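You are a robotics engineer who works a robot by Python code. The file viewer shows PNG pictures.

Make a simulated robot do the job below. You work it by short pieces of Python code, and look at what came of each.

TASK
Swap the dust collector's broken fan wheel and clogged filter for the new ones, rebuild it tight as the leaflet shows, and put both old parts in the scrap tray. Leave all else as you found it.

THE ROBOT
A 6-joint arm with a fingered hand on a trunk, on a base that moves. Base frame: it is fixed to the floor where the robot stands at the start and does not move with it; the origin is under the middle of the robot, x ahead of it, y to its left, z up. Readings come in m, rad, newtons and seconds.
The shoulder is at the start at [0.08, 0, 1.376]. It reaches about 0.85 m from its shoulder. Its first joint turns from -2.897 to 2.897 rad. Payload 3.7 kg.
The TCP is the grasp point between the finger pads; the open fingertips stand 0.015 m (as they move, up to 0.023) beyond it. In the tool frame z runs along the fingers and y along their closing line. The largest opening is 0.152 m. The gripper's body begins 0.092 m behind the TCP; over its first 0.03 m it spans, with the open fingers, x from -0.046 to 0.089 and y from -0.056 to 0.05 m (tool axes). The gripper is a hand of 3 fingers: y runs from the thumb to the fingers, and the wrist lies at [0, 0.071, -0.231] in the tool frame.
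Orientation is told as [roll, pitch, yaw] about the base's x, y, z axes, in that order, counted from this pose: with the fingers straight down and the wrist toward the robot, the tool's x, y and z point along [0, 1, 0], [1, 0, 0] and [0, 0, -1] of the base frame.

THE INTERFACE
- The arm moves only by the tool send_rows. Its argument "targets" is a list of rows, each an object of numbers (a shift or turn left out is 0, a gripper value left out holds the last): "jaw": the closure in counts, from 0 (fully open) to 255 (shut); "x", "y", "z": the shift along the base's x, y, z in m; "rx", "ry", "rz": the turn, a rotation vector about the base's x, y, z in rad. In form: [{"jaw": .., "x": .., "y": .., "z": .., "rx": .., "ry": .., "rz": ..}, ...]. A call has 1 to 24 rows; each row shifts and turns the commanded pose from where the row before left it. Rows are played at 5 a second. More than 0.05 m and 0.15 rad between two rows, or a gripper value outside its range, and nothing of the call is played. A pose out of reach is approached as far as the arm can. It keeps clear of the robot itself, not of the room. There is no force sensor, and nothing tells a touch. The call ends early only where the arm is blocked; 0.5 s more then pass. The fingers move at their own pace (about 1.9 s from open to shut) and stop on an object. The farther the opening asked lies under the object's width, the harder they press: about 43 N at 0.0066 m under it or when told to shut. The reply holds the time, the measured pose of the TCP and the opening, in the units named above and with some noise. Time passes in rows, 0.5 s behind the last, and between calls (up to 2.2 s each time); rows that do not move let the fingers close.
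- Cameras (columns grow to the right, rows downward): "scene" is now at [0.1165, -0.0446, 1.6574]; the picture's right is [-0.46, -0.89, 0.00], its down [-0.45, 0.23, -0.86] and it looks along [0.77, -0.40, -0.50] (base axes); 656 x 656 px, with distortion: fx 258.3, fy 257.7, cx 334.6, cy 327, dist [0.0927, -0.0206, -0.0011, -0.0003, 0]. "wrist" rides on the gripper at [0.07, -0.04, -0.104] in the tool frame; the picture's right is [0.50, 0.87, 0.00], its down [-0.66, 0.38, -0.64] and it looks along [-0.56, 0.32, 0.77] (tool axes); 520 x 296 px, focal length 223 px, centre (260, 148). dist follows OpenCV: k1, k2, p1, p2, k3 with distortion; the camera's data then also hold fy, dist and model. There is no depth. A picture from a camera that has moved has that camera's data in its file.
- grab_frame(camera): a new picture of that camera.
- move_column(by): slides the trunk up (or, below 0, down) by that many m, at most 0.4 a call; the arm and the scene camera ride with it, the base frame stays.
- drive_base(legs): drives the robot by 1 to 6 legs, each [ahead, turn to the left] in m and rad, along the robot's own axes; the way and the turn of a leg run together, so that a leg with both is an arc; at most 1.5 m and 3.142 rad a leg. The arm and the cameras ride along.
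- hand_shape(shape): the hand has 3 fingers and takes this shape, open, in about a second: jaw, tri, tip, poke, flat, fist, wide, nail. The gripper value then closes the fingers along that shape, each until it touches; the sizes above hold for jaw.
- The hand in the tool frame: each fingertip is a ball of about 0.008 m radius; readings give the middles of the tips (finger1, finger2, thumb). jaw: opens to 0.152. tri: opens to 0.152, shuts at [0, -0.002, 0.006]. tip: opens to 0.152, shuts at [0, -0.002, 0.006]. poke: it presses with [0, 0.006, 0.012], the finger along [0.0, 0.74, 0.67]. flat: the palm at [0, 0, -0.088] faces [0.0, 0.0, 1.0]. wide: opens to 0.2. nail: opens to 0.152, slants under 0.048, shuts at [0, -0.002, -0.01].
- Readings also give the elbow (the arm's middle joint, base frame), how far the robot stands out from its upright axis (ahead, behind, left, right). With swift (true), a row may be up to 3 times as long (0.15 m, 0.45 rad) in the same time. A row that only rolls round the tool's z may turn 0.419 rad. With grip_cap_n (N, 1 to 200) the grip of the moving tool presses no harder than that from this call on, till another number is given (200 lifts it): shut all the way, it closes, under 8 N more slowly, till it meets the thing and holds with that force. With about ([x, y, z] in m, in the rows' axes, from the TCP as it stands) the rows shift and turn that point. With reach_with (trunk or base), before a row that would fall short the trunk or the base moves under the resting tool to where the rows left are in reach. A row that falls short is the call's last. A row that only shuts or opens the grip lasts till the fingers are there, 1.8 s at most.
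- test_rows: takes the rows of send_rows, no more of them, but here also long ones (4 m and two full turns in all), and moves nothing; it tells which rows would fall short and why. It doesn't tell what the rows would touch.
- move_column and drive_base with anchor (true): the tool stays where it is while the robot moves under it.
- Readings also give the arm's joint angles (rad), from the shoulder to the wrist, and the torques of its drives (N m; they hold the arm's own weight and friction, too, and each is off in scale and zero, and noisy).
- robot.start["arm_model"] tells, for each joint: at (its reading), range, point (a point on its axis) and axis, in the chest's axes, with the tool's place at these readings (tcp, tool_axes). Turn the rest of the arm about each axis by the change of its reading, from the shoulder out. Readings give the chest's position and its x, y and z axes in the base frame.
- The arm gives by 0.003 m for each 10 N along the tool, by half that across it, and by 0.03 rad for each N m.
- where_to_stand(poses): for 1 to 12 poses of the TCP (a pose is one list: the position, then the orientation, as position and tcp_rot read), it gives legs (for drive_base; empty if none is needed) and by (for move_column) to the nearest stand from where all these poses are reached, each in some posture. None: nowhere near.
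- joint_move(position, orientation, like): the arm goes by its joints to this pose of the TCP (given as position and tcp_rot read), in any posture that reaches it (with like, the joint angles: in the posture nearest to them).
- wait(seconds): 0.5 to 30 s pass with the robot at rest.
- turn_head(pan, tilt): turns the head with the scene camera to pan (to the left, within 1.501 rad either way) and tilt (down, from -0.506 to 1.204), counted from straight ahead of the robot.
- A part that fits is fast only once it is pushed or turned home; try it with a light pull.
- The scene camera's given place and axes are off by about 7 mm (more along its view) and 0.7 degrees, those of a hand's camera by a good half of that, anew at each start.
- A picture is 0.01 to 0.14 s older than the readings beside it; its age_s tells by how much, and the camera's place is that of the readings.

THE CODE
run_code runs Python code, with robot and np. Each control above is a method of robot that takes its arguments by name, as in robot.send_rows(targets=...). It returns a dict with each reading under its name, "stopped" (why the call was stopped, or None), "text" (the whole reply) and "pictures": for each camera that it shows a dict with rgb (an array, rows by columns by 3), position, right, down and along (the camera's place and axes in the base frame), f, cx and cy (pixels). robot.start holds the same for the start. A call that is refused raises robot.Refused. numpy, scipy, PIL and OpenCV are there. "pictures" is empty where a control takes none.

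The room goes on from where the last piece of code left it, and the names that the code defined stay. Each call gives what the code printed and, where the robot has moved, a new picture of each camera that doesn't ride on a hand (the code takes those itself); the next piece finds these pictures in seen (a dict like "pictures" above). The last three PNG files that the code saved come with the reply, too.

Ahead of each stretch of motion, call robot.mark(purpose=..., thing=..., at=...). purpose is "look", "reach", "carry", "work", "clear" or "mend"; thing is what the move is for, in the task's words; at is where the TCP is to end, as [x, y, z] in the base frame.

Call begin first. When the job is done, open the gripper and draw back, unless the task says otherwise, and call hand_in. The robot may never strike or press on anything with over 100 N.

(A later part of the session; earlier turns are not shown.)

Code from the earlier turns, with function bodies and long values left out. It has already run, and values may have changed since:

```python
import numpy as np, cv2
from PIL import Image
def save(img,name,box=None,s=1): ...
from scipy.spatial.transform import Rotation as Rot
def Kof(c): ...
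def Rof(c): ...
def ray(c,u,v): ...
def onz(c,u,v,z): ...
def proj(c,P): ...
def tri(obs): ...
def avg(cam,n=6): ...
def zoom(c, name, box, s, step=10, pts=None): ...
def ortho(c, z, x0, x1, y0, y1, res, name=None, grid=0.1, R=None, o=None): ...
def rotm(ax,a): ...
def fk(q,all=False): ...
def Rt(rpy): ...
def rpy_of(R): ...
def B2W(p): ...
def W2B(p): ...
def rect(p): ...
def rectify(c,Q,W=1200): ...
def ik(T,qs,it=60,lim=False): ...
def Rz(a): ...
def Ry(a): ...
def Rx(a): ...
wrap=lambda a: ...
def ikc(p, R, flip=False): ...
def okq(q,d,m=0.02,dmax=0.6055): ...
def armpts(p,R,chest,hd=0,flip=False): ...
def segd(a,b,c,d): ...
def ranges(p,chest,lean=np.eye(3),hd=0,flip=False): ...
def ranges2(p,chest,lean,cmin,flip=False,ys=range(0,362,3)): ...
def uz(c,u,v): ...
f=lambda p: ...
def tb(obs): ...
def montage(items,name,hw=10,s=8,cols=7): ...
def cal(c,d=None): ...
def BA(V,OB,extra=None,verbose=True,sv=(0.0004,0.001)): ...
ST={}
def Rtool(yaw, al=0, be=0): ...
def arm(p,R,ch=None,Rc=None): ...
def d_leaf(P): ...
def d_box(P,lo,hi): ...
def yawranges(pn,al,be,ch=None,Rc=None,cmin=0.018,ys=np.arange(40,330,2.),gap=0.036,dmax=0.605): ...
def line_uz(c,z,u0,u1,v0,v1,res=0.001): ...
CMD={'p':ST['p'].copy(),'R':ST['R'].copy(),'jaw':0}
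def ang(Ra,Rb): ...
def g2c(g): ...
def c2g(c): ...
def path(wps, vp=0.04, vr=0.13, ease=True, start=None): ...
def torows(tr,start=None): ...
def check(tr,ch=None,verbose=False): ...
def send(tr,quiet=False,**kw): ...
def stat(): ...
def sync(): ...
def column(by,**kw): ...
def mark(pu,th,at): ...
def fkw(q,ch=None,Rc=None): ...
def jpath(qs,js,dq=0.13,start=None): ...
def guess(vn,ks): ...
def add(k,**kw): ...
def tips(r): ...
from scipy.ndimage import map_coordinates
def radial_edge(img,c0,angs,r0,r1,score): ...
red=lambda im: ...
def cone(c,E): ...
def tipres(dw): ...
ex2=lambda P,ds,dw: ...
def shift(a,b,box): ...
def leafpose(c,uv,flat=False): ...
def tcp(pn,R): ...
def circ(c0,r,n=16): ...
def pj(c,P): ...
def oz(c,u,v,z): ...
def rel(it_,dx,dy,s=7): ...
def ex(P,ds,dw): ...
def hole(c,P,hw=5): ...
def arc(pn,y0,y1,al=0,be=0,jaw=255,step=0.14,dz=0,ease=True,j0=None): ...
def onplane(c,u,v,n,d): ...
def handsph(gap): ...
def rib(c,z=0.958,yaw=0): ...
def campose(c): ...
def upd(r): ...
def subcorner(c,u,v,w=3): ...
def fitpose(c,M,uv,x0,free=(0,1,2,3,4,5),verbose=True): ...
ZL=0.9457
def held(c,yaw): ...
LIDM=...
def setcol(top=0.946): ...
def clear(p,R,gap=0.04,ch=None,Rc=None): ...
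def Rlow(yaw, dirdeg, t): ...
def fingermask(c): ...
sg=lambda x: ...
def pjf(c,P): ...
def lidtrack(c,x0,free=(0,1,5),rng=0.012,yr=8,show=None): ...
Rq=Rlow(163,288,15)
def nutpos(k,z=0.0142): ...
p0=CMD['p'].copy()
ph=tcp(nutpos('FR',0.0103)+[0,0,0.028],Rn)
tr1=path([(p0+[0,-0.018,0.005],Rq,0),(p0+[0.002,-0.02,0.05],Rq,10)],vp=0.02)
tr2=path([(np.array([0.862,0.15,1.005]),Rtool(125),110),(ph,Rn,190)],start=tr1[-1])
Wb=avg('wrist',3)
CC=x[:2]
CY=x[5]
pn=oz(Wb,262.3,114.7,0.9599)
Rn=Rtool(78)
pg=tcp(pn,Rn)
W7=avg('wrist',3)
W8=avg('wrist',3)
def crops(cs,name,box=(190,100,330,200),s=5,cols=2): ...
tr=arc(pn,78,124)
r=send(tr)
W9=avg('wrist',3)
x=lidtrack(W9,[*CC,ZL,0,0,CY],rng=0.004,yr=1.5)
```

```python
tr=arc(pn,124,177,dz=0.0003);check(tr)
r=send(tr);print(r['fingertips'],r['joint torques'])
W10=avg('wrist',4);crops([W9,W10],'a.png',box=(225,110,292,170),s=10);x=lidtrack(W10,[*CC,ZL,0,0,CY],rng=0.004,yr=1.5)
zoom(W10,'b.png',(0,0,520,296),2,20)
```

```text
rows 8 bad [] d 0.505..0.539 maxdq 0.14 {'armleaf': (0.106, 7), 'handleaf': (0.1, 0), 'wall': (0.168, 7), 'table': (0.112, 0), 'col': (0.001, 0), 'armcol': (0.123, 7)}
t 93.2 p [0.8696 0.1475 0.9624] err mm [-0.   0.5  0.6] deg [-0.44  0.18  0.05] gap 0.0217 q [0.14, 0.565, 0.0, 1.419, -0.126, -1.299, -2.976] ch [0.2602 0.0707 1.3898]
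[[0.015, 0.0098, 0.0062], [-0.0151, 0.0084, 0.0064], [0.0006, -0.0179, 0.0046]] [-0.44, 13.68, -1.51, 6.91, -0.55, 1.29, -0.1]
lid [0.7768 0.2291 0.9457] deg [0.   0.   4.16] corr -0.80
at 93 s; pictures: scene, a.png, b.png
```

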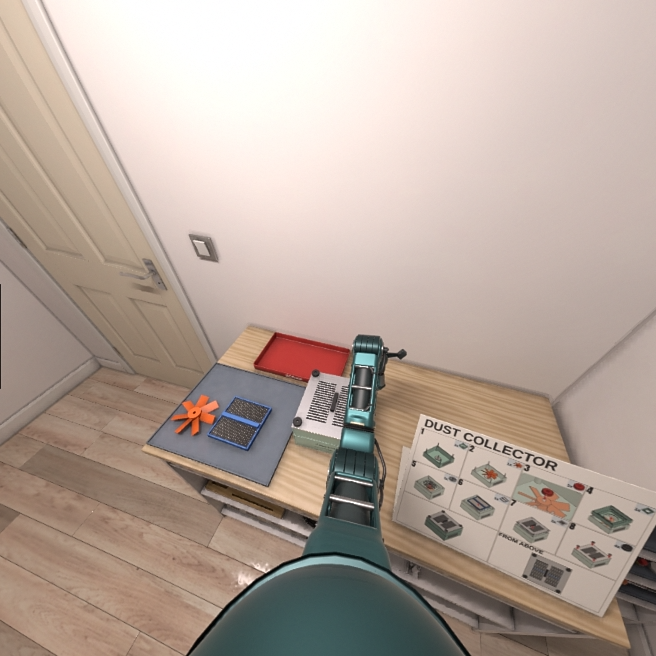

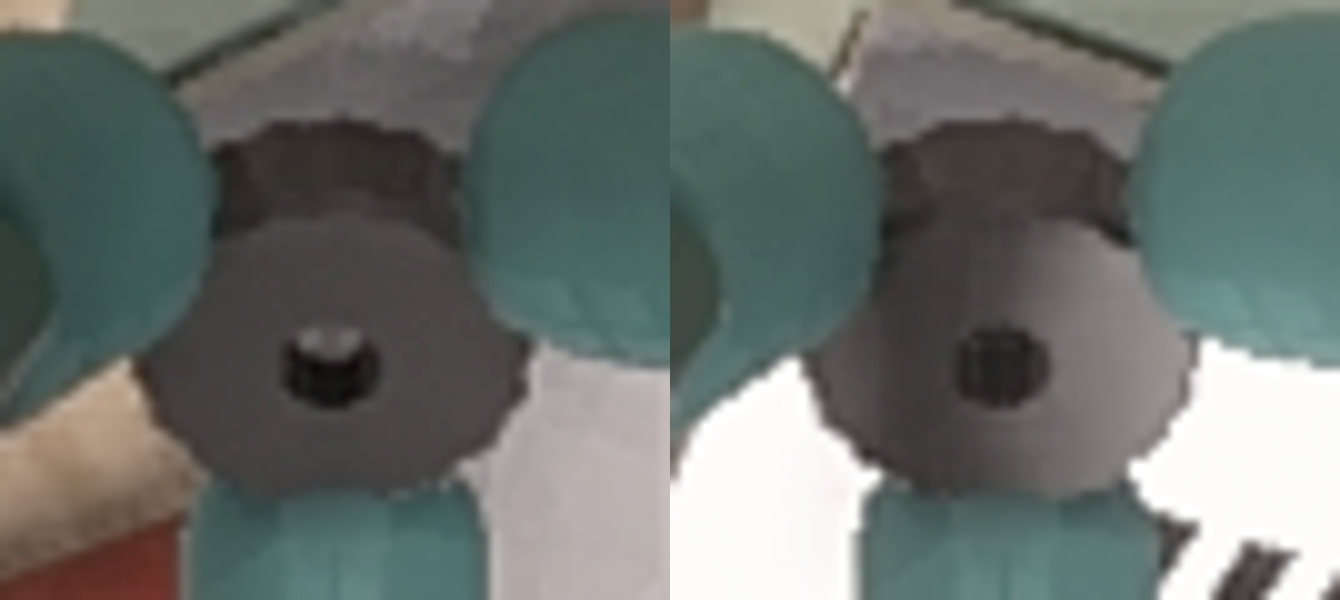

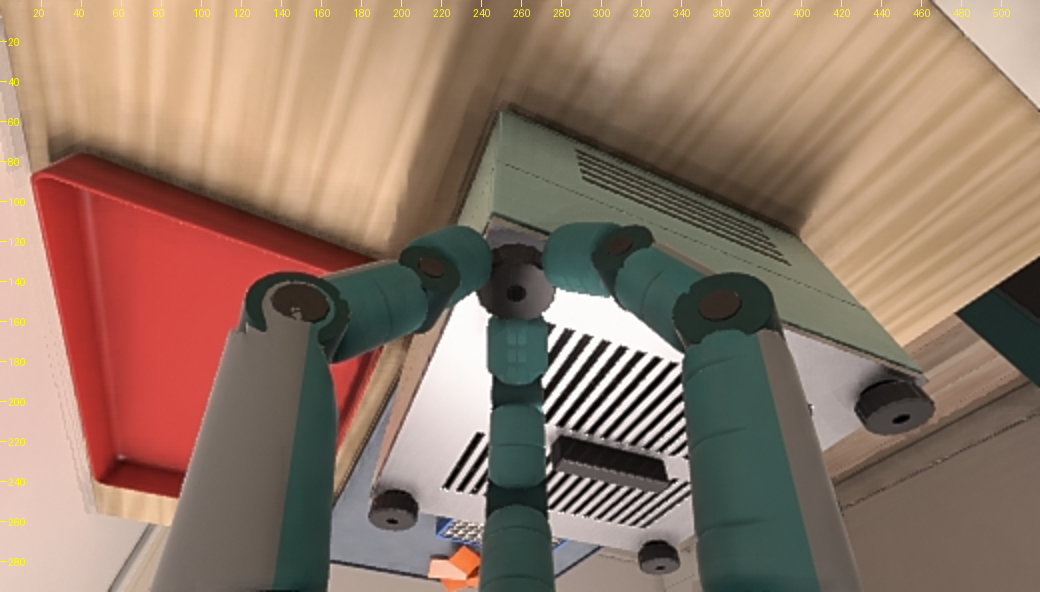

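```python
def findhole(c,guess,r=6):
    # centre of the nut's top face from its dark bore (with the stud's tip in it)
    g=c['rgb'].astype(np.float32).mean(2);u0,v0=guess;best=None
    an=np.linspace(0,2*np.pi,32,endpoint=False)
    for du in np.arange(-r,r+.1,.25):
        for dv in np.arange(-r,r+.1,.25):
            u,v=u0+du,v0+dv
            i=map_coordinates(g,[v+3.0*np.sin(an),u+3.7*np.cos(an)],order=1);o=map_coordinates(g,[v+5.0*np.sin(an),u+6.0*np.cos(an)],order=1)
            s=np.sort(np.log(o+8)-np.log(i+8))[8:].mean()
            if best is None or s>best[0]: best=(s,u,v)
    return best[1:]
def zfrom(c,uv,xy):
    cc=cal(c);r=W2B(ray(cc,*uv));p=W2B(cc['position']);t=(np.array(xy)-p[:2])@r[:2]/(r[:2]@r[:2]);P=p+t*r
    return P[2],np.round((P[:2]-xy)*1e3,1)
def nutz(c,k):
    x=lidtrack(c,[*CC,ZL,0,0,CY],rng=0.002,yr=0);xy=x[:2]+(Rz(x[5])@np.r_[LIDM['n'+k][:2],0])[:2];uv=findhole(c,(258,146));print('  hole',uv,'z',zfrom(c,uv,xy))
CC=x[:2];CY=x[5];setcol()
for c in [W8,W9,W10]: nutz(c,'FR')
def cycle(pn,ya,yb,opn=198,back=0.3,step=0.148,dz=0.0,first=False):
    # from the end of a stroke (yaw yb): open, roll back to ya, grip, turn to yb
    tr=[]
    if not first:
        p=CMD['p'];R=CMD['R'];yn=np.degrees(np.arctan2(R[1,1],R[0,1]))%360
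        tr+=[(p.copy(),R.copy(),opn)];pc=p+R@[0,0,0.006]
        tr+=arc(pc,yn,ya,jaw=opn,step=back)
        if np.linalg.norm(pc-pn)>2e-4: tr+=[(tcp(pn,Rtool(ya)),Rtool(ya),opn)]
    tr+=[(tcp(pn,Rtool(ya)),Rtool(ya),255)]*2
    return tr+arc(pn,ya,yb,dz=dz,step=step)
pn=CMD['p']-[0,0,0.006]
tr=cycle(pn,78,176);print(len(tr));print(robot.test_rows(targets=torows(tr[:24]))['text'])
```

```text
lid [0.7774 0.2283 0.9457] deg [0.   0.   4.16] corr -0.89
  hole (np.float64(257.5), np.float64(145.5)) z (np.float64(0.9600949443376969), array([ 0.3, -1. ]))
lid [0.7758 0.2291 0.9457] deg [0.   0.   4.25] corr -0.84
  hole (np.float64(257.5), np.float64(146.25)) z (np.float64(0.9587860390621741), array([ 1.6, -0.8]))
lid [0.7768 0.2291 0.9457] deg [0.   0.   4.16] corr -0.80
  hole (np.float64(257.5), np.float64(146.0)) z (np.float64(0.9574879558577248), array([-0.2, -0.1]))
23
every row is in reach
fingertips at the last pose, as now bent (base frame): [[0.864, -0.096, 0.956], [0.875, -0.066, 0.956], [0.895, -0.09, 0.957]]
at 93 s; pictures: scene
```

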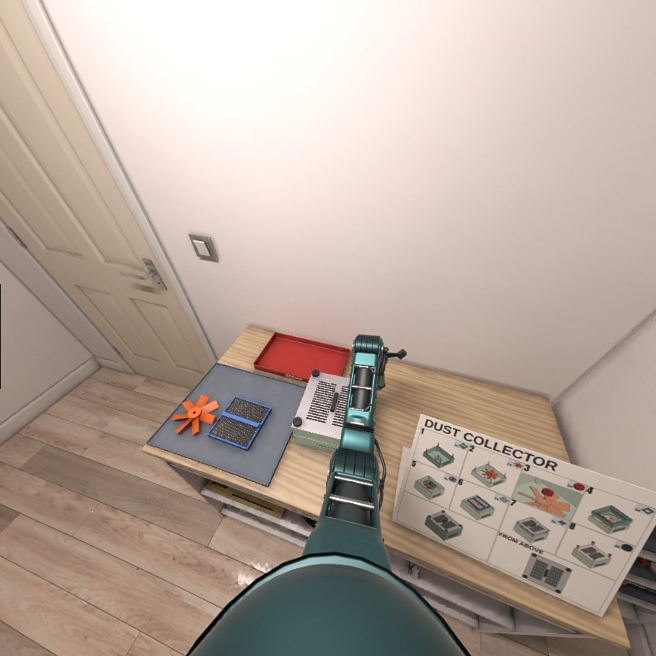

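```python
WS=[W10]
for i in range(2):
    tr=cycle(pn,78,177)
    if i==0:
        r=send(tr[:8]);print(r['fingertips'],r['joint torques']);Wo=avg('wrist',2);r=send(tr[8:])
    else: r=send(tr)
    print(r['fingertips'],r['joint torques']);WS.append(avg('wrist',3));nutz(WS[-1],'FR')
    if r['finger_gap']<0.015: break
crops([Wo]+WS,'a.png',box=(215,100,302,170),s=7)
```

```text
t 96.1 p [0.8707 0.1462 0.9627] err mm [ 1.2 -0.8  0.9] deg [-0.01  0.17 -0.2 ] gap 0.0343 q [0.047, 0.955, 0.0, 0.644, -0.656, -1.868, -1.25] ch [0.2603 0.0701 1.3895]
[[0.0208, 0.0112, 0.0063], [-0.0219, 0.0131, 0.0052], [0.0005, -0.0247, 0.006]] [-1.24, 15.74, -1.87, 5.96, -0.65, -0.12, -0.02]
t 100.3 p [0.8699 0.1479 0.9625] err mm [0.3 0.8 0.7] deg [-0.5   0.28 -0.02] gap 0.0205 q [0.138, 0.571, 0.0, 1.412, -0.129, -1.3, -2.972] ch [0.2599 0.0704 1.3895]
[[0.0153, 0.0089, 0.0062], [-0.016, 0.0084, 0.0058], [-0.0004, -0.0175, 0.0062]] [0.3, 13.21, -1.47, 6.57, -0.75, 0.83, -0.26]
lid [0.7765 0.2289 0.9457] deg [0.   0.   4.08] corr -0.79
  hole (np.float64(258.5), np.float64(146.75)) z (np.float64(0.9586837706160413), array([0.1, 0. ]))
t 107.3 p [0.8716 0.1483 0.9599] err mm [ 2.   1.3 -1.9] deg [-0.47  0.21  0.15] gap 0.0222 q [0.14, 0.567, 0.0, 1.414, -0.126, -1.297, -2.976] ch [0.2605 0.0705 1.3895]
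[[0.0153, 0.0089, 0.0062], [-0.016, 0.0084, 0.0058], [0.0002, -0.0177, 0.0046]] [0.19, 12.79, -1.48, 6.79, -0.74, 0.46, -0.23]
lid [0.7796 0.2273 0.9457] deg [0.   0.   3.85] corr -0.75
  hole (np.float64(259.25), np.float64(148.0)) z (np.float64(0.9606266066243191), array([-0.1, -0.1]))
at 107 s; pictures: scene, a.png
```

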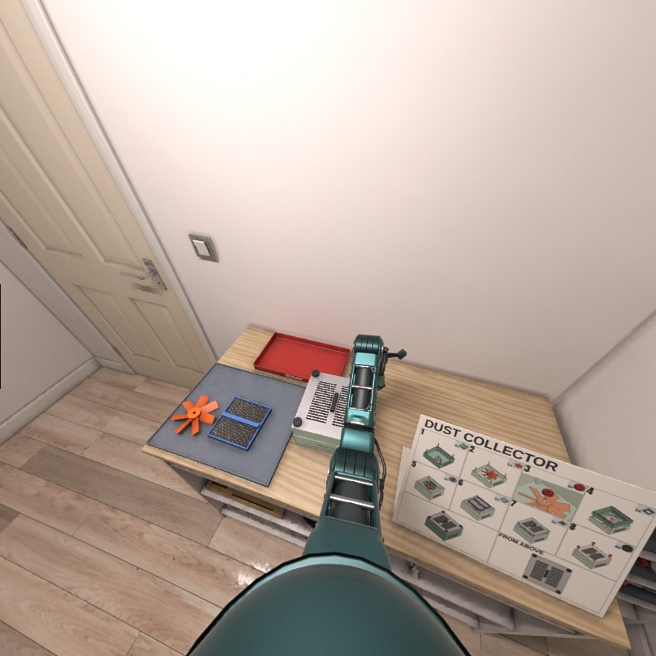

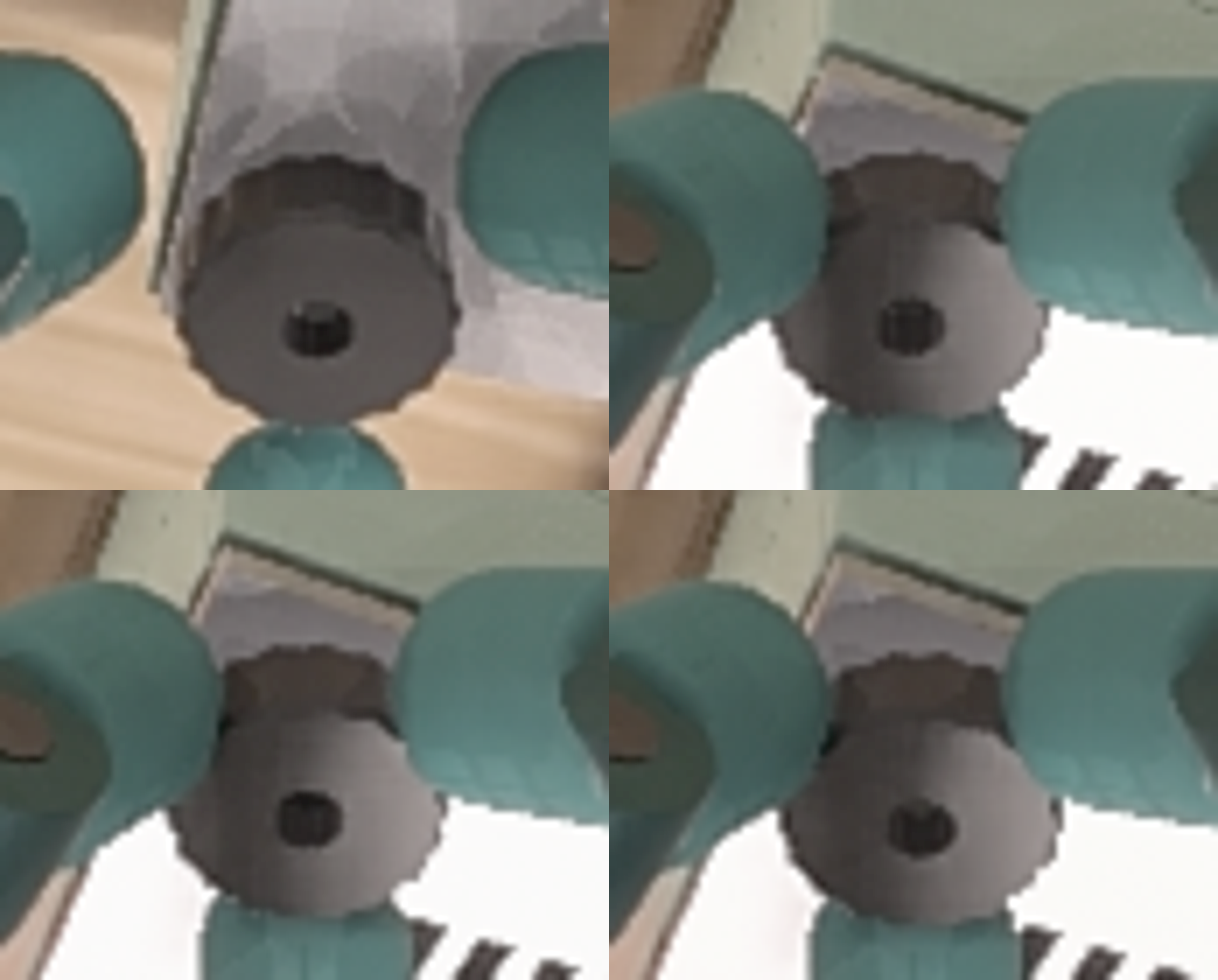

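```python
def stat():
    r=ST['r'];pf=fkw(np.array(r['joint angles']))[0];ST['pm']=(2*pf+ST['p']+ST['pr'])/4
    print('t',r['t'],'p',np.round(ST['pm'],4),'err mm',np.round((ST['pm']-CMD['p'])*1e3,1),'fk-cam',np.round((pf-ST['p'])*1e3,1),'deg',np.round(np.degrees(Rot.from_matrix(ST['R']@CMD['R'].T).as_rotvec()),1),'gap',r['finger_gap'],'tq',r['joint torques'])
def nutrel(c,k,guess=(258,147)):
    # height of the nut's top over the lid, from one picture (lid pose fitted with free height)
    x=lidtrack(c,[*CC,ZL,0,0,CY],rng=0.002,yr=0);xy=x[:2]+(Rz(x[5])@np.r_[LIDM['n'+k][:2],0])[:2];uv=findhole(c,guess);z,e=zfrom(c,uv,xy);print('  hole',np.round(uv,2),'h %.1f mm'%((z-ZL)*1e3),e);return z-ZL
h=0.0025
for i in range(2):
    pn=np.r_[pn[:2],0.9558+h]
    tr=cycle(pn,78,177,dz=0.003);r=send(tr);print(r['fingertips']);WS.append(avg('wrist',3));hh=nutrel(WS[-1],'FR');h+=0.0008
    if r['finger_gap']<0.015 or hh>0.0125+h+0.002: break
crops(WS[-4:],'a.png',box=(215,90,302,170),s=7)
```

```text
t 114.5 p [0.8703 0.1462 0.9658] err mm [ 0.7 -0.8 -1.5] fk-cam [ 0.8 -0.4 -0.2] deg [-0.5  0.3 -0.1] gap 0.0217 tq [-0.96, 15.1, -1.74, 8.04, -0.49, 0.77, -0.08]
[[0.0146, 0.0092, 0.0062], [-0.016, 0.0084, 0.0058], [0.0002, -0.0177, 0.0046]]
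lid [0.7766 0.228  0.9457] deg [0.   0.   4.01] corr -0.80
  hole [258.   144.75] h 13.8 mm [0.1 0. ]
t 121.7 p [0.871  0.1463 0.9658] err mm [ 1.4 -0.7 -2.3] fk-cam [ 1.8 -0.3  0.8] deg [-0.6  0.3 -0.2] gap 0.0203 tq [-0.52, 15.47, -1.54, 8.54, -0.37, 0.94, -0.1]
[[0.0156, 0.0082, 0.0067], [-0.016, 0.0084, 0.0058], [0.0003, -0.0179, 0.0048]]
lid [0.7764 0.2281 0.9457] deg [0.   0.   4.08] corr -0.80
  hole [258.5  145.25] h 13.6 mm [0. 0.]
at 122 s; pictures: scene, a.png
```

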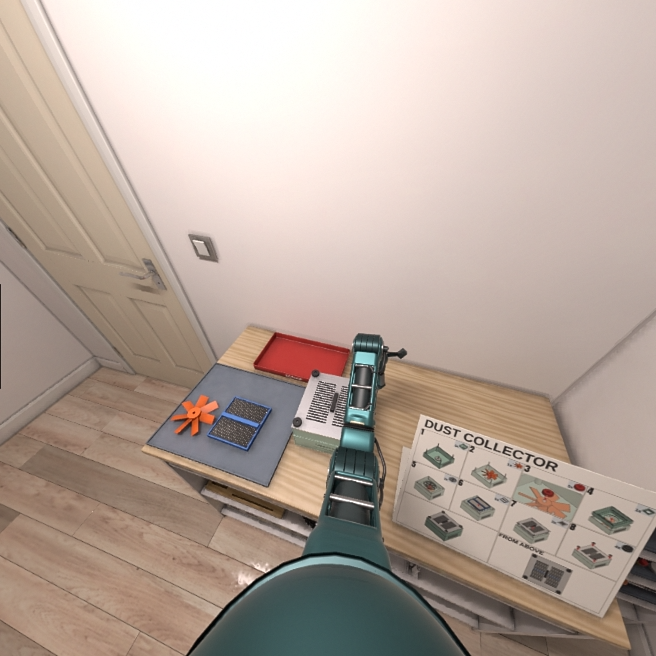

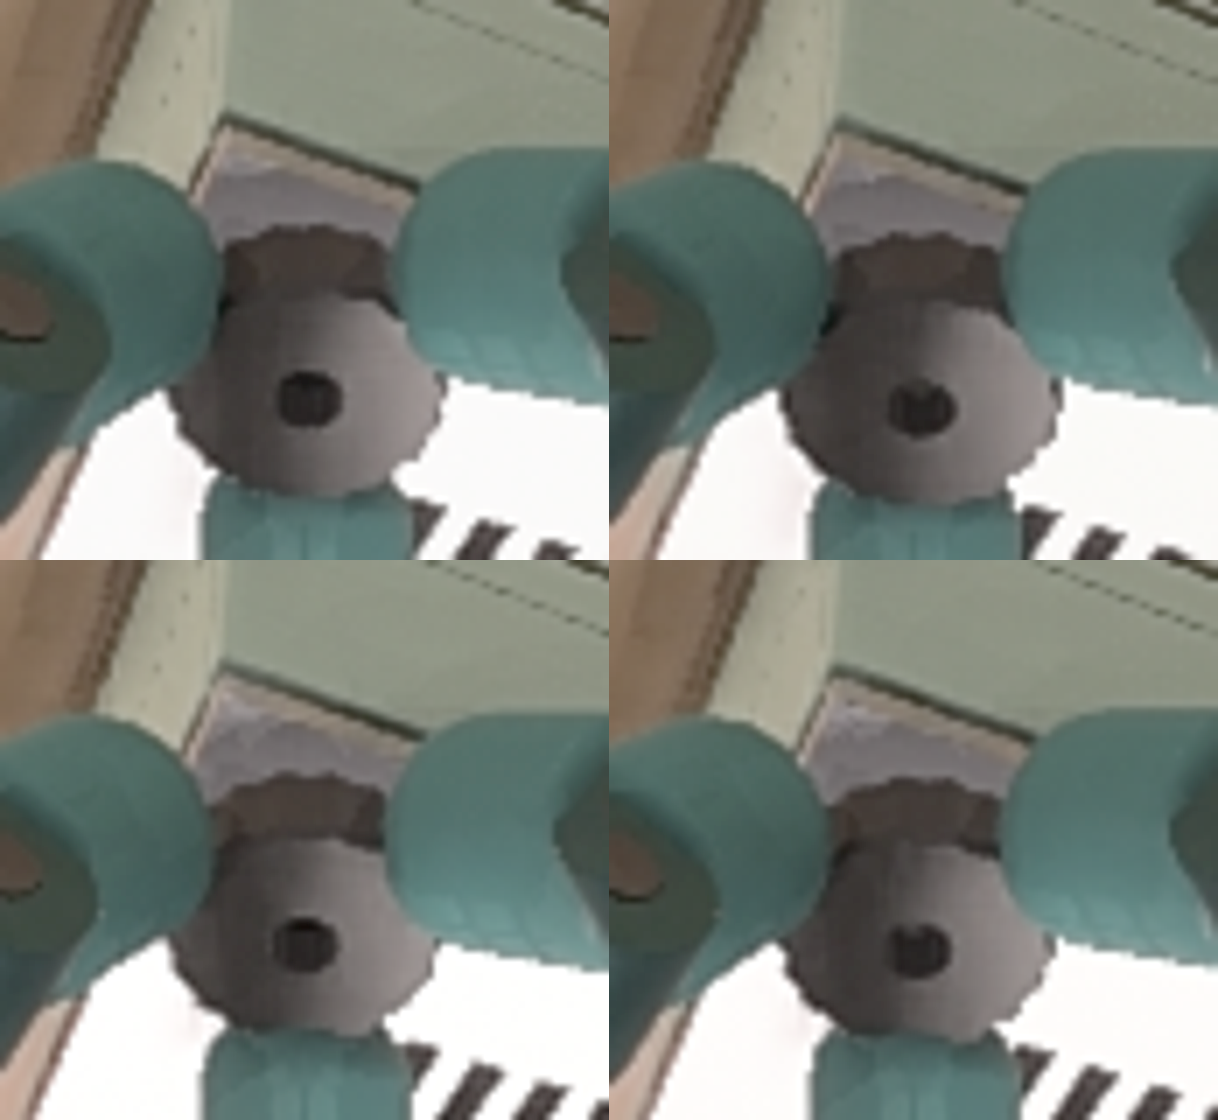

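```python
def nutrel(c,k,guess=(258,147),free=(0,1,2,5)):
    import io,contextlib
    with contextlib.redirect_stdout(io.StringIO()): x=lidtrack(c,[*CC,ZL,0,0,CY],rng=0.002,yr=0,free=free)
    R=Rot.from_rotvec(x[3:]).as_matrix();b=x[:3]+R@np.r_[LIDM['n'+k][:2],0];uv=findhole(c,guess);z,e=zfrom(c,uv,b[:2]);print('  lid',np.round(x[:3],4),'hole',np.round(uv,2),'h %.1f mm'%((z-b[2])*1e3),e);return z-b[2]
for c in WS: nutrel(c,'FR')
for c in [W7,W8,Wo]: nutrel(c,'FR')
ims=[]
for c in [W7,W8,Wo,W9]+WS:
    u,v=findhole(c,(258,147));A=np.array([[1/12,0,u-9],[0,1/12,v-9]]);im=cv2.warpAffine(c['rgb'],A,(216,216),flags=cv2.INTER_CUBIC|cv2.WARP_INVERSE_MAP).astype(float);ims.append(np.clip(im/np.percentile(im,70)*170,0,255).astype(np.uint8))
ims+=[ims[0]*0]
Image.fromarray(np.vstack([np.hstack(ims[:5]),np.hstack(ims[5:10])])).save('a.png')
```

```text
lid [0.7771 0.2287 0.946 ] hole [257.5 146. ] h 12.2 mm [-0.1 -0.1]
  lid [0.7766 0.2289 0.9457] hole [258.5  146.75] h 13.0 mm [0. 0.]
  lid [0.7777 0.2294 0.9438] hole [259.25 148.  ] h 13.1 mm [-0. -0.]
  lid [0.7764 0.2284 0.9455] hole [258.   144.75] h 13.5 mm [0.1 0. ]
  lid [0.7764 0.2282 0.9456] hole [258.5  145.25] h 13.5 mm [0. 0.]
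  lid [0.7776 0.2293 0.9451] hole [257.5 146. ] h 14.4 mm [ 0.6 -1.9]
  lid [0.7775 0.2292 0.9451] hole [257.5 145.5] h 14.7 mm [ 0.5 -1.8]
  lid [0.7779 0.2283 0.9459] hole [260.   146.75] h 14.9 mm [ 0.3 -0.9]
at 122 s; pictures: a.png
```

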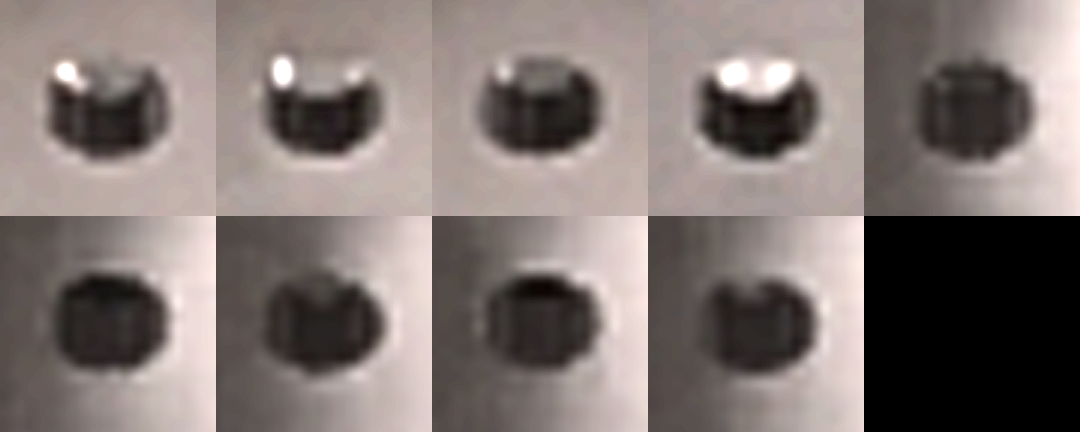

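```python
def yawnow(): R=CMD['R'];return np.degrees(np.arctan2(R[1,1],R[0,1]))%360
def roll(pn,y0,y1,jaw,step,dz0=0.,dz1=0.):
    # eased roll about the upright tool; small shifts only in the (short) first and last rows
    a=np.radians(abs(y1-y0));e=min(0.14,a/2);m=int(np.ceil((a-2*e)/step-1e-6));sgn=np.sign(y1-y0)
    t=np.r_[e,e+(a-2*e)*np.arange(1,m+1)/max(m,1),a];out=[]
    for i,s in enumerate(t):
        R=Rtool(y0+sgn*np.degrees(s));out.append((tcp(np.array(pn)+[0,0,dz0+(dz1 if i==len(t)-1 else 0)],R),R,jaw))
    return out
def cycle(pn,ya,yb,opn=200,back=0.36,step=0.26,dz=0.0,first=False,dz0=0.):
    tr=[]
    if not first:
        tr+=[(CMD['p'].copy(),CMD['R'].copy(),opn)]+roll(pn,yawnow(),ya,opn,back)
    tr+=[(tcp(pn,Rtool(ya)),Rtool(ya),255)]
    return tr+roll(pn,ya,yb,255,step,dz0=dz0,dz1=dz)
NS=5;pn=np.array([0.8693,0.1473,0.9562+0.001])
for i in range(3):
    r=send(cycle(pn,78,177,dz=0.0035));NS+=1;WS.append(avg('wrist',2));hh=nutrel(WS[-1],'FR');pn[2]+=0.0003
    if r['finger_gap']<0.015 or hh>0.0122+0.0003*NS+0.0015: break
print(NS,r['fingertips']);crops(WS[-4:],'a.png',box=(215,90,302,170),s=7)
```

```text
t 127.1 p [0.8703 0.1454 0.9637] err mm [ 1.  -1.9 -3. ] fk-cam [-2.  -1.2 -0.2] deg [-0.7  0.2  0.2] gap 0.0197 tq [-1.89, 15.19, -1.8, 8.51, 0.34, 0.68, 0.14]
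  lid [0.778  0.2284 0.9457] hole [258. 148.] h 14.1 mm [0. 0.]
t 133.0 p [0.8701 0.1465 0.9642] err mm [ 0.8 -0.8 -2.8] fk-cam [ 0.7 -0.9  1.1] deg [-0.4  0.5 -0.1] gap 0.0215 tq [-1.12, 16.84, -1.82, 9.0, -0.34, 1.44, -0.09]
  lid [0.7762 0.2286 0.9452] hole [258.25 146.75] h 14.1 mm [0. 0.]
t 138.5 p [0.8697 0.1471 0.9632] err mm [ 0.4 -0.2 -4.1] fk-cam [ 0.7 -1.7  0.4] deg [-0.6  0.4  0.3] gap 0.0217 tq [-1.04, 17.4, -2.0, 8.5, -0.24, 1.6, 0.0]
  lid [0.7768 0.2294 0.9447] hole [257.25 146.  ] h 14.2 mm [-0.1 -0. ]
8 [[0.0159, 0.0094, 0.0069], [-0.016, 0.0084, 0.0058], [0.0002, -0.0192, 0.0048]]
at 139 s; pictures: scene, a.png
```

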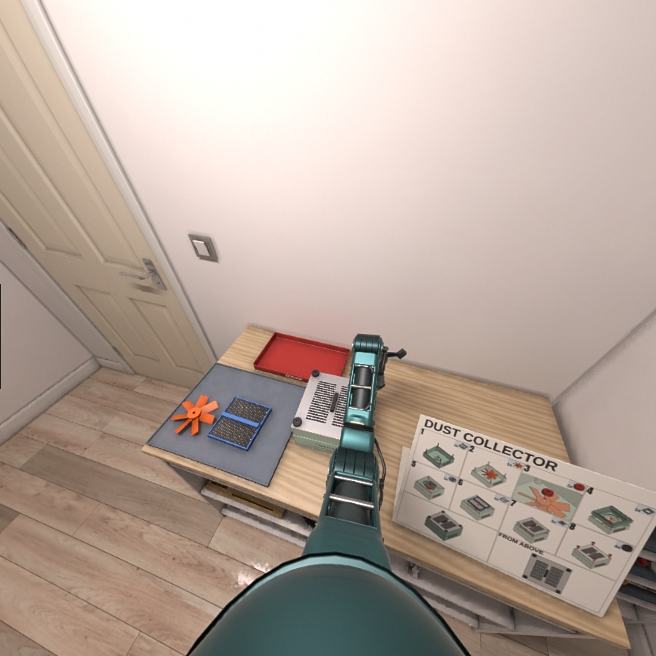

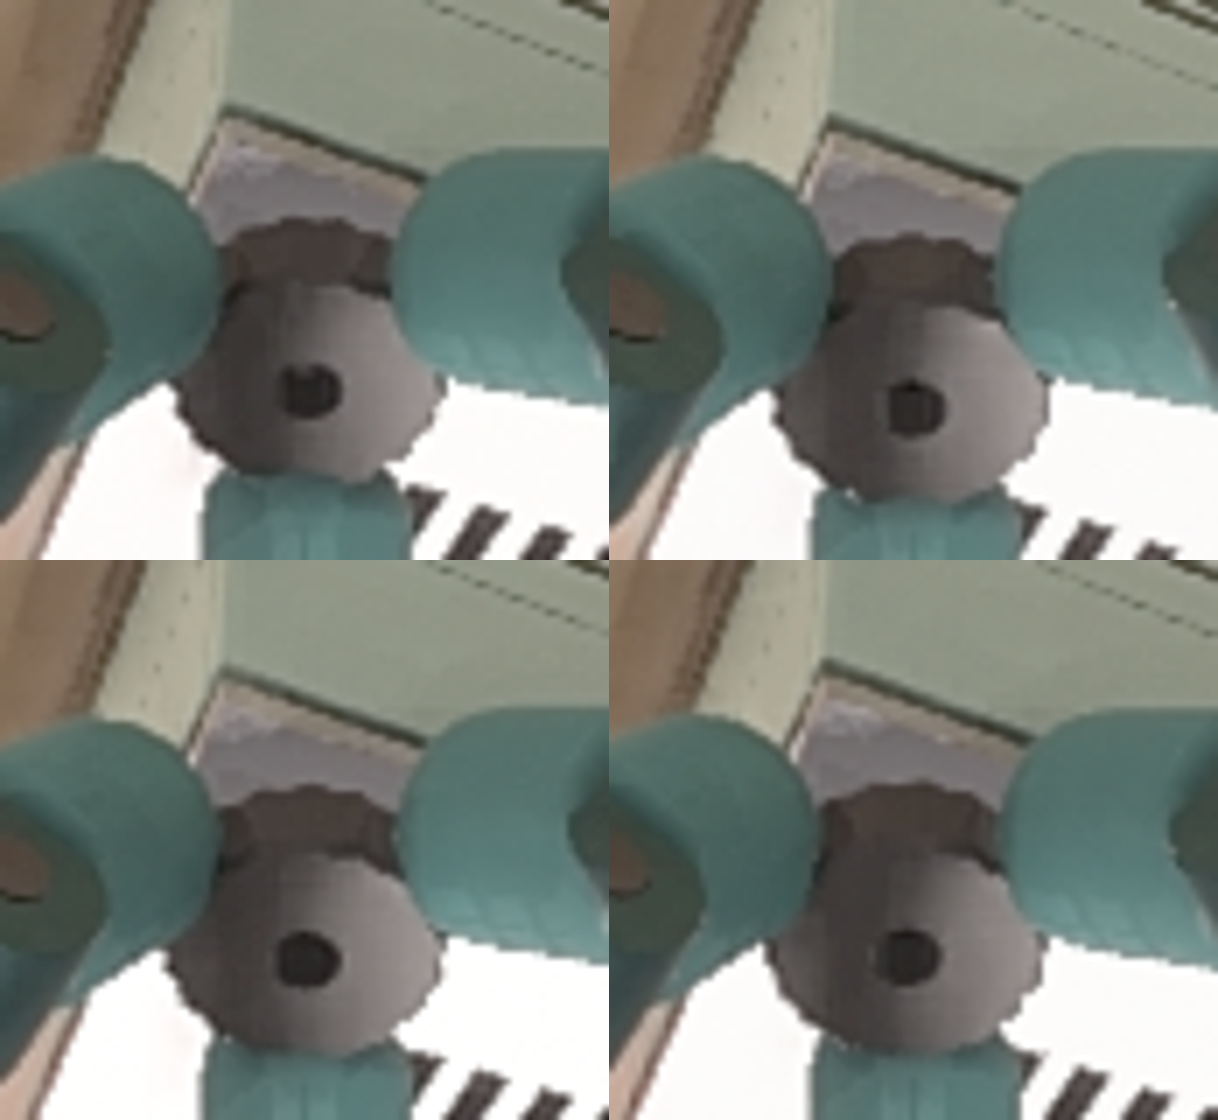

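```python
for i in range(6):
    r=send(cycle(pn,78,177,dz=0.003));NS+=1;WS.append(avg('wrist',2));hh=nutrel(WS[-1],'FR');pn[2]+=0.00025
    if r['finger_gap']<0.015 or hh>0.0122+0.00027*NS+0.0013 or ST['pm'][2]-CMD['p'][2]>-0.0005: break
print(NS,r['fingertips']);crops(WS[-4:],'a.png',box=(215,90,302,170),s=7)
```

```text
t 144.4 p [0.8698 0.1474 0.9642] err mm [ 0.5  0.1 -2.9] fk-cam [0.1 0.1 0.9] deg [-0.5 -0.1  0.4] gap 0.0218 tq [-0.2, 15.63, -1.79, 8.2, -0.55, 1.41, -0.12]
  lid [0.7761 0.2283 0.9445] hole [258.5 146.5] h 14.6 mm [0. 0.]
t 150.3 p [0.8707 0.1477 0.9648] err mm [ 1.4  0.4 -2.5] fk-cam [ 1.6 -1.4  0.3] deg [-0.3  0.4  0.1] gap 0.0194 tq [0.19, 16.21, -1.65, 8.78, -0.79, 1.2, -0.19]
  lid [0.776  0.2292 0.9462] hole [259.75 146.75] h 14.8 mm [-0.2 -0.1]
t 156.1 p [0.8711 0.1471 0.9645] err mm [ 1.8 -0.2 -3.1] fk-cam [ 2.3 -1.4  1.8] deg [-0.5  0.4  0.2] gap 0.0208 tq [-0.98, 16.13, -1.64, 7.58, -0.04, 1.15, 0.02]
  lid [0.7758 0.2296 0.9454] hole [259. 148.] h 15.0 mm [-0.3 -0.2]
t 161.6 p [0.8703 0.1466 0.9681] err mm [ 1.  -0.7  0.2] fk-cam [ 2.3 -1.8 -0.2] deg [-0.5  0.1  0.4] gap 0.0214 tq [-1.06, 13.84, -1.73, 6.09, -0.17, 0.6, 0.06]
  lid [0.7758 0.2294 0.9467] hole [258.   148.75] h 19.3 mm [-0.5 -0.2]
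12 [[0.0155, 0.0092, 0.0049], [-0.0164, 0.0095, 0.0068], [-0.0004, -0.0177, 0.0055]]
at 162 s; pictures: scene, a.png
```

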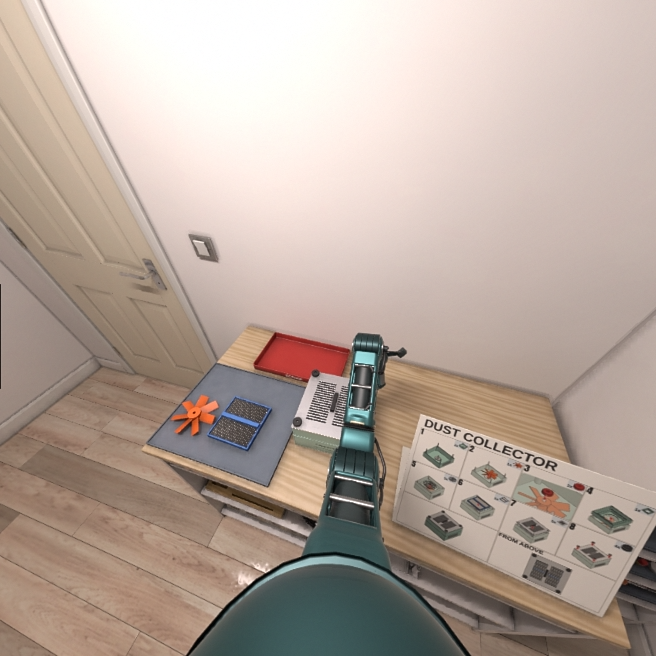

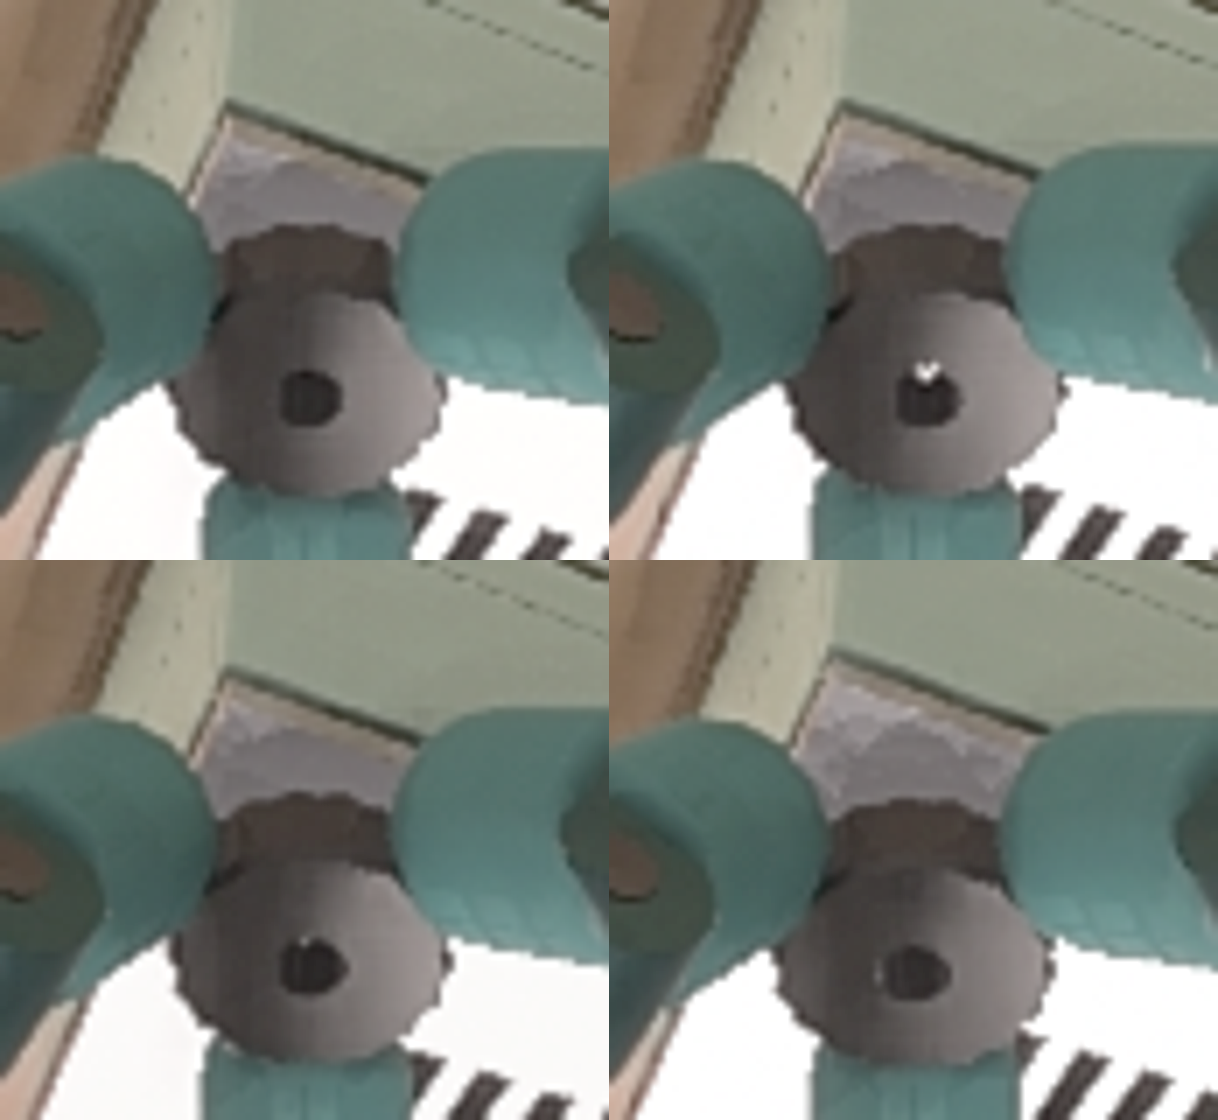

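```python
CC=np.array([0.7768,0.2287]);CY=np.radians(4.1);setcol(0.96)
ZTB=0.8355;ZM=0.842
def scan(p,cz,gap=0.036,cm=0.012,ys=np.arange(60,230,3.),skip=('table',)):
    ok=[]
    for y in ys:
        q,d,o=clear(np.array(p),Rtool(y),gap,np.r_[ST['ch'][:2],cz])
        if okq(q,d,0.03,0.602) and min(v for k,v in o.items() if k not in skip)>=cm: ok.append(y)
    out=[]
    for y in ok:
        if out and y-out[-1][1]<3.5: out[-1][1]=int(y)
        else: out.append([int(y),int(y)])
    return out
for xy in [(0.585,0.39),(0.58,0.31),(0.58,0.25),(0.58,0.19),(0.58,0.13),(0.81,0.43)]:
    print(xy,[(cz,scan([*xy,0.851],cz),scan([*xy,0.99],cz)) for cz in (1.39,1.476)])
```

```text
(0.585, 0.39) [(1.39, [[123, 183], [219, 222]], [[165, 219]]), (1.476, [[72, 183], [219, 222]], [[141, 219]])]
(0.58, 0.31) [(1.39, [[123, 192]], [[165, 210]]), (1.476, [[87, 192]], [[138, 213]])]
(0.58, 0.25) [(1.39, [[120, 198]], [[162, 201], [225, 228]]), (1.476, [[87, 198]], [[132, 204], [222, 228]])]
(0.58, 0.19) [(1.39, [[111, 195]], [[153, 183], [222, 228]]), (1.476, [[81, 195]], [[123, 192], [210, 228]])]
(0.58, 0.13) [(1.39, [[99, 180], [198, 216]], [[141, 150], [228, 228]]), (1.476, [[69, 183], [195, 216]], [[111, 180], [198, 228]])]
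(0.81, 0.43) [(1.39, [[198, 210], [222, 228]], [[132, 204], [225, 228]]), (1.476, [], [[162, 207], [225, 228]])]
at 162 s; pictures: none, as the robot has not moved
```

```python
PARK={'FR':np.array([0.58,0.305,ZTB]),'FL':np.array([0.585,0.39,ZM]),'NL':np.array([0.58,0.245,ZTB]),'NR':np.array([0.58,0.185,ZTB]),'hub':np.array([0.58,0.125,ZTB])}
p0=CMD['p'].copy();Rk=Rtool(178);pk=PARK['FR']+[0,0,0.0148]
mark('carry','far right lid nut',pk)
tr=path([(p0+[0,0,0.016],CMD['R'],255),([0.82,0.18,0.99],Rtool(176),255),([0.64,0.285,0.99],Rk,255),(pk+[0.002,0,0.075],Rk,255),(pk+[0,0,0.012],Rk,255),(pk,Rk,255)],vp=[0.01,0.035,0.045,0.04,0.035,0.008]);check(tr)
print(robot.test_rows(targets=torows(tr))['text'])
r=send(tr);print(r['fingertips']);Wa=avg('wrist',2);zoom(Wa,'a.png',(0,0,520,296),2,20)
```

```text
rows 15 bad [] d 0.344..0.500 maxdq 0.15 {'armleaf': (0.108, 0), 'handleaf': (0.131, 4), 'wall': (0.169, 0), 'table': (0.001, 14), 'col': (-0.001, 0), 'armcol': (0.113, 0)}
every row is in reach
fingertips at the last pose, as now bent (base frame): [[0.626, 0.131, 0.845], [0.635, 0.161, 0.844], [0.656, 0.138, 0.844]]
t 165.1 p [0.5814 0.3029 0.8486] err mm [ 1.4 -2.1 -1.7] fk-cam [ 1.  -0.8 -0.8] deg [-0.3  0.3 -0.1] gap 0.0209 tq [-1.28, 4.56, -1.78, 6.8, -0.59, 0.47, 0.04]
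[[0.0147, 0.0089, 0.0049], [-0.0164, 0.0095, 0.0068], [-0.0004, -0.0177, 0.0055]]
at 165 s; pictures: scene, a.png
```

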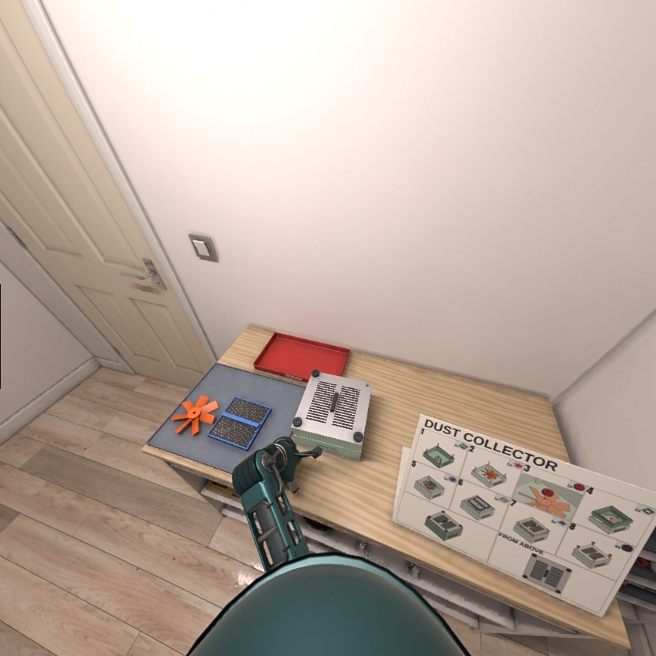

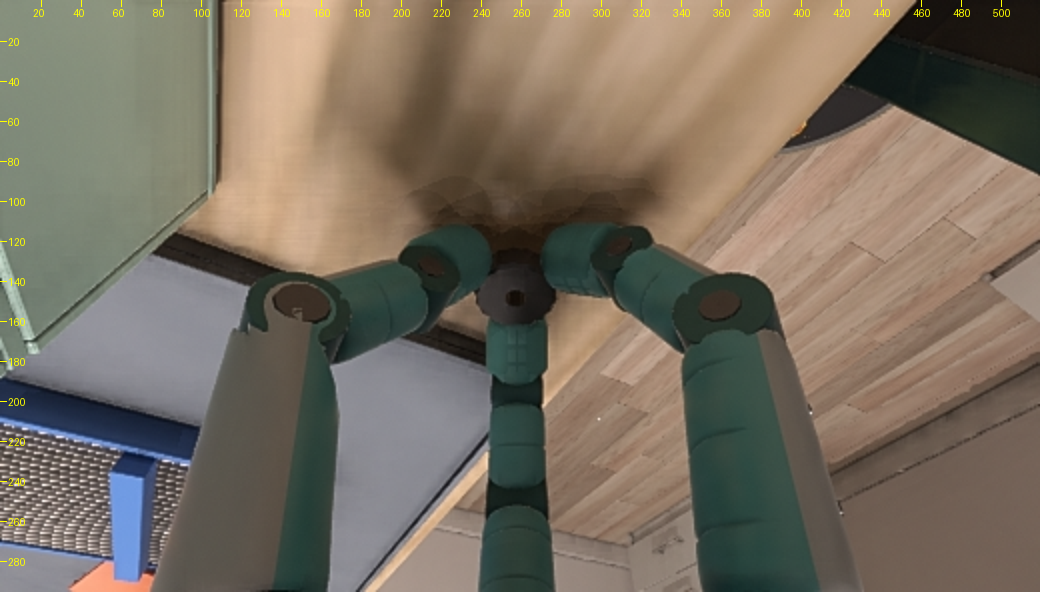

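```python
print(yawranges(nutpos('FL',0.0103),0,0,ys=np.arange(90,230,1.),cmin=0.015,dmax=0.603))
pk=pk-[0,0,0.0012]
r=send([(pk,Rk,255),(pk,Rk,198)]);Wp=avg('wrist',2);uv=findhole(Wp,(258,148));PARK['FR'][:2]=oz(Wp,*uv,ZTB+0.0135)[:2];print(uv,PARK['FR'])
Rn=Rtool(128);ph=tcp(nutpos('FL',0.0103)+[0,0,0.024],Rn)
mark('reach','far left lid nut',ph)
tr=path([(pk+[0,0,0.03],Rk,198),(pk+[0.005,0,0.11],Rk,198),([0.65,0.31,0.995],Rtool(172),198),([0.80,0.32,0.997],Rtool(140),198),(ph,Rn,198)],vp=[0.025,0.045,0.045,0.045,0.035]);check(tr)
r=send(tr)
Wb=avg('wrist',3);x=lidtrack(Wb,[*CC,ZL,0,0,CY],rng=0.002,yr=0,free=(0,1,2,5),show='a.png');crops([Wp],'b.png')
```

```text
[(115, 195, 0.16), (213, 229, 0.137)]
t 166.4 p [0.5815 0.303  0.8491] err mm [ 1.5 -2.  -0. ] fk-cam [ 1.2 -0.4 -0.4] deg [-0.2  0.3 -0.2] gap 0.033 tq [-1.58, 5.0, -1.67, 6.51, -0.59, 0.48, 0.04]
(np.float64(256.0), np.float64(144.25)) [0.58313486 0.30148866 0.8355    ]
rows 13 bad [] d 0.342..0.580 maxdq 0.26 {'armleaf': (0.236, 9), 'handleaf': (0.202, 0), 'wall': (0.191, 12), 'table': (0.009, 0), 'col': (0.012, 12), 'armcol': (0.138, 9)}
t 169.5 p [0.8589 0.3199 0.9851] err mm [ 2.3 -1.  -0.9] fk-cam [-0.6 -2.6 -0.3] deg [0.  0.7 0.2] gap 0.0332 tq [-0.66, 16.28, -1.72, 6.45, -0.81, 0.29, 0.04]
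lid [0.7785 0.2294 0.9452] deg [0.  0.  4.2] corr -0.92
at 169 s; pictures: scene, a.png, b.png
```

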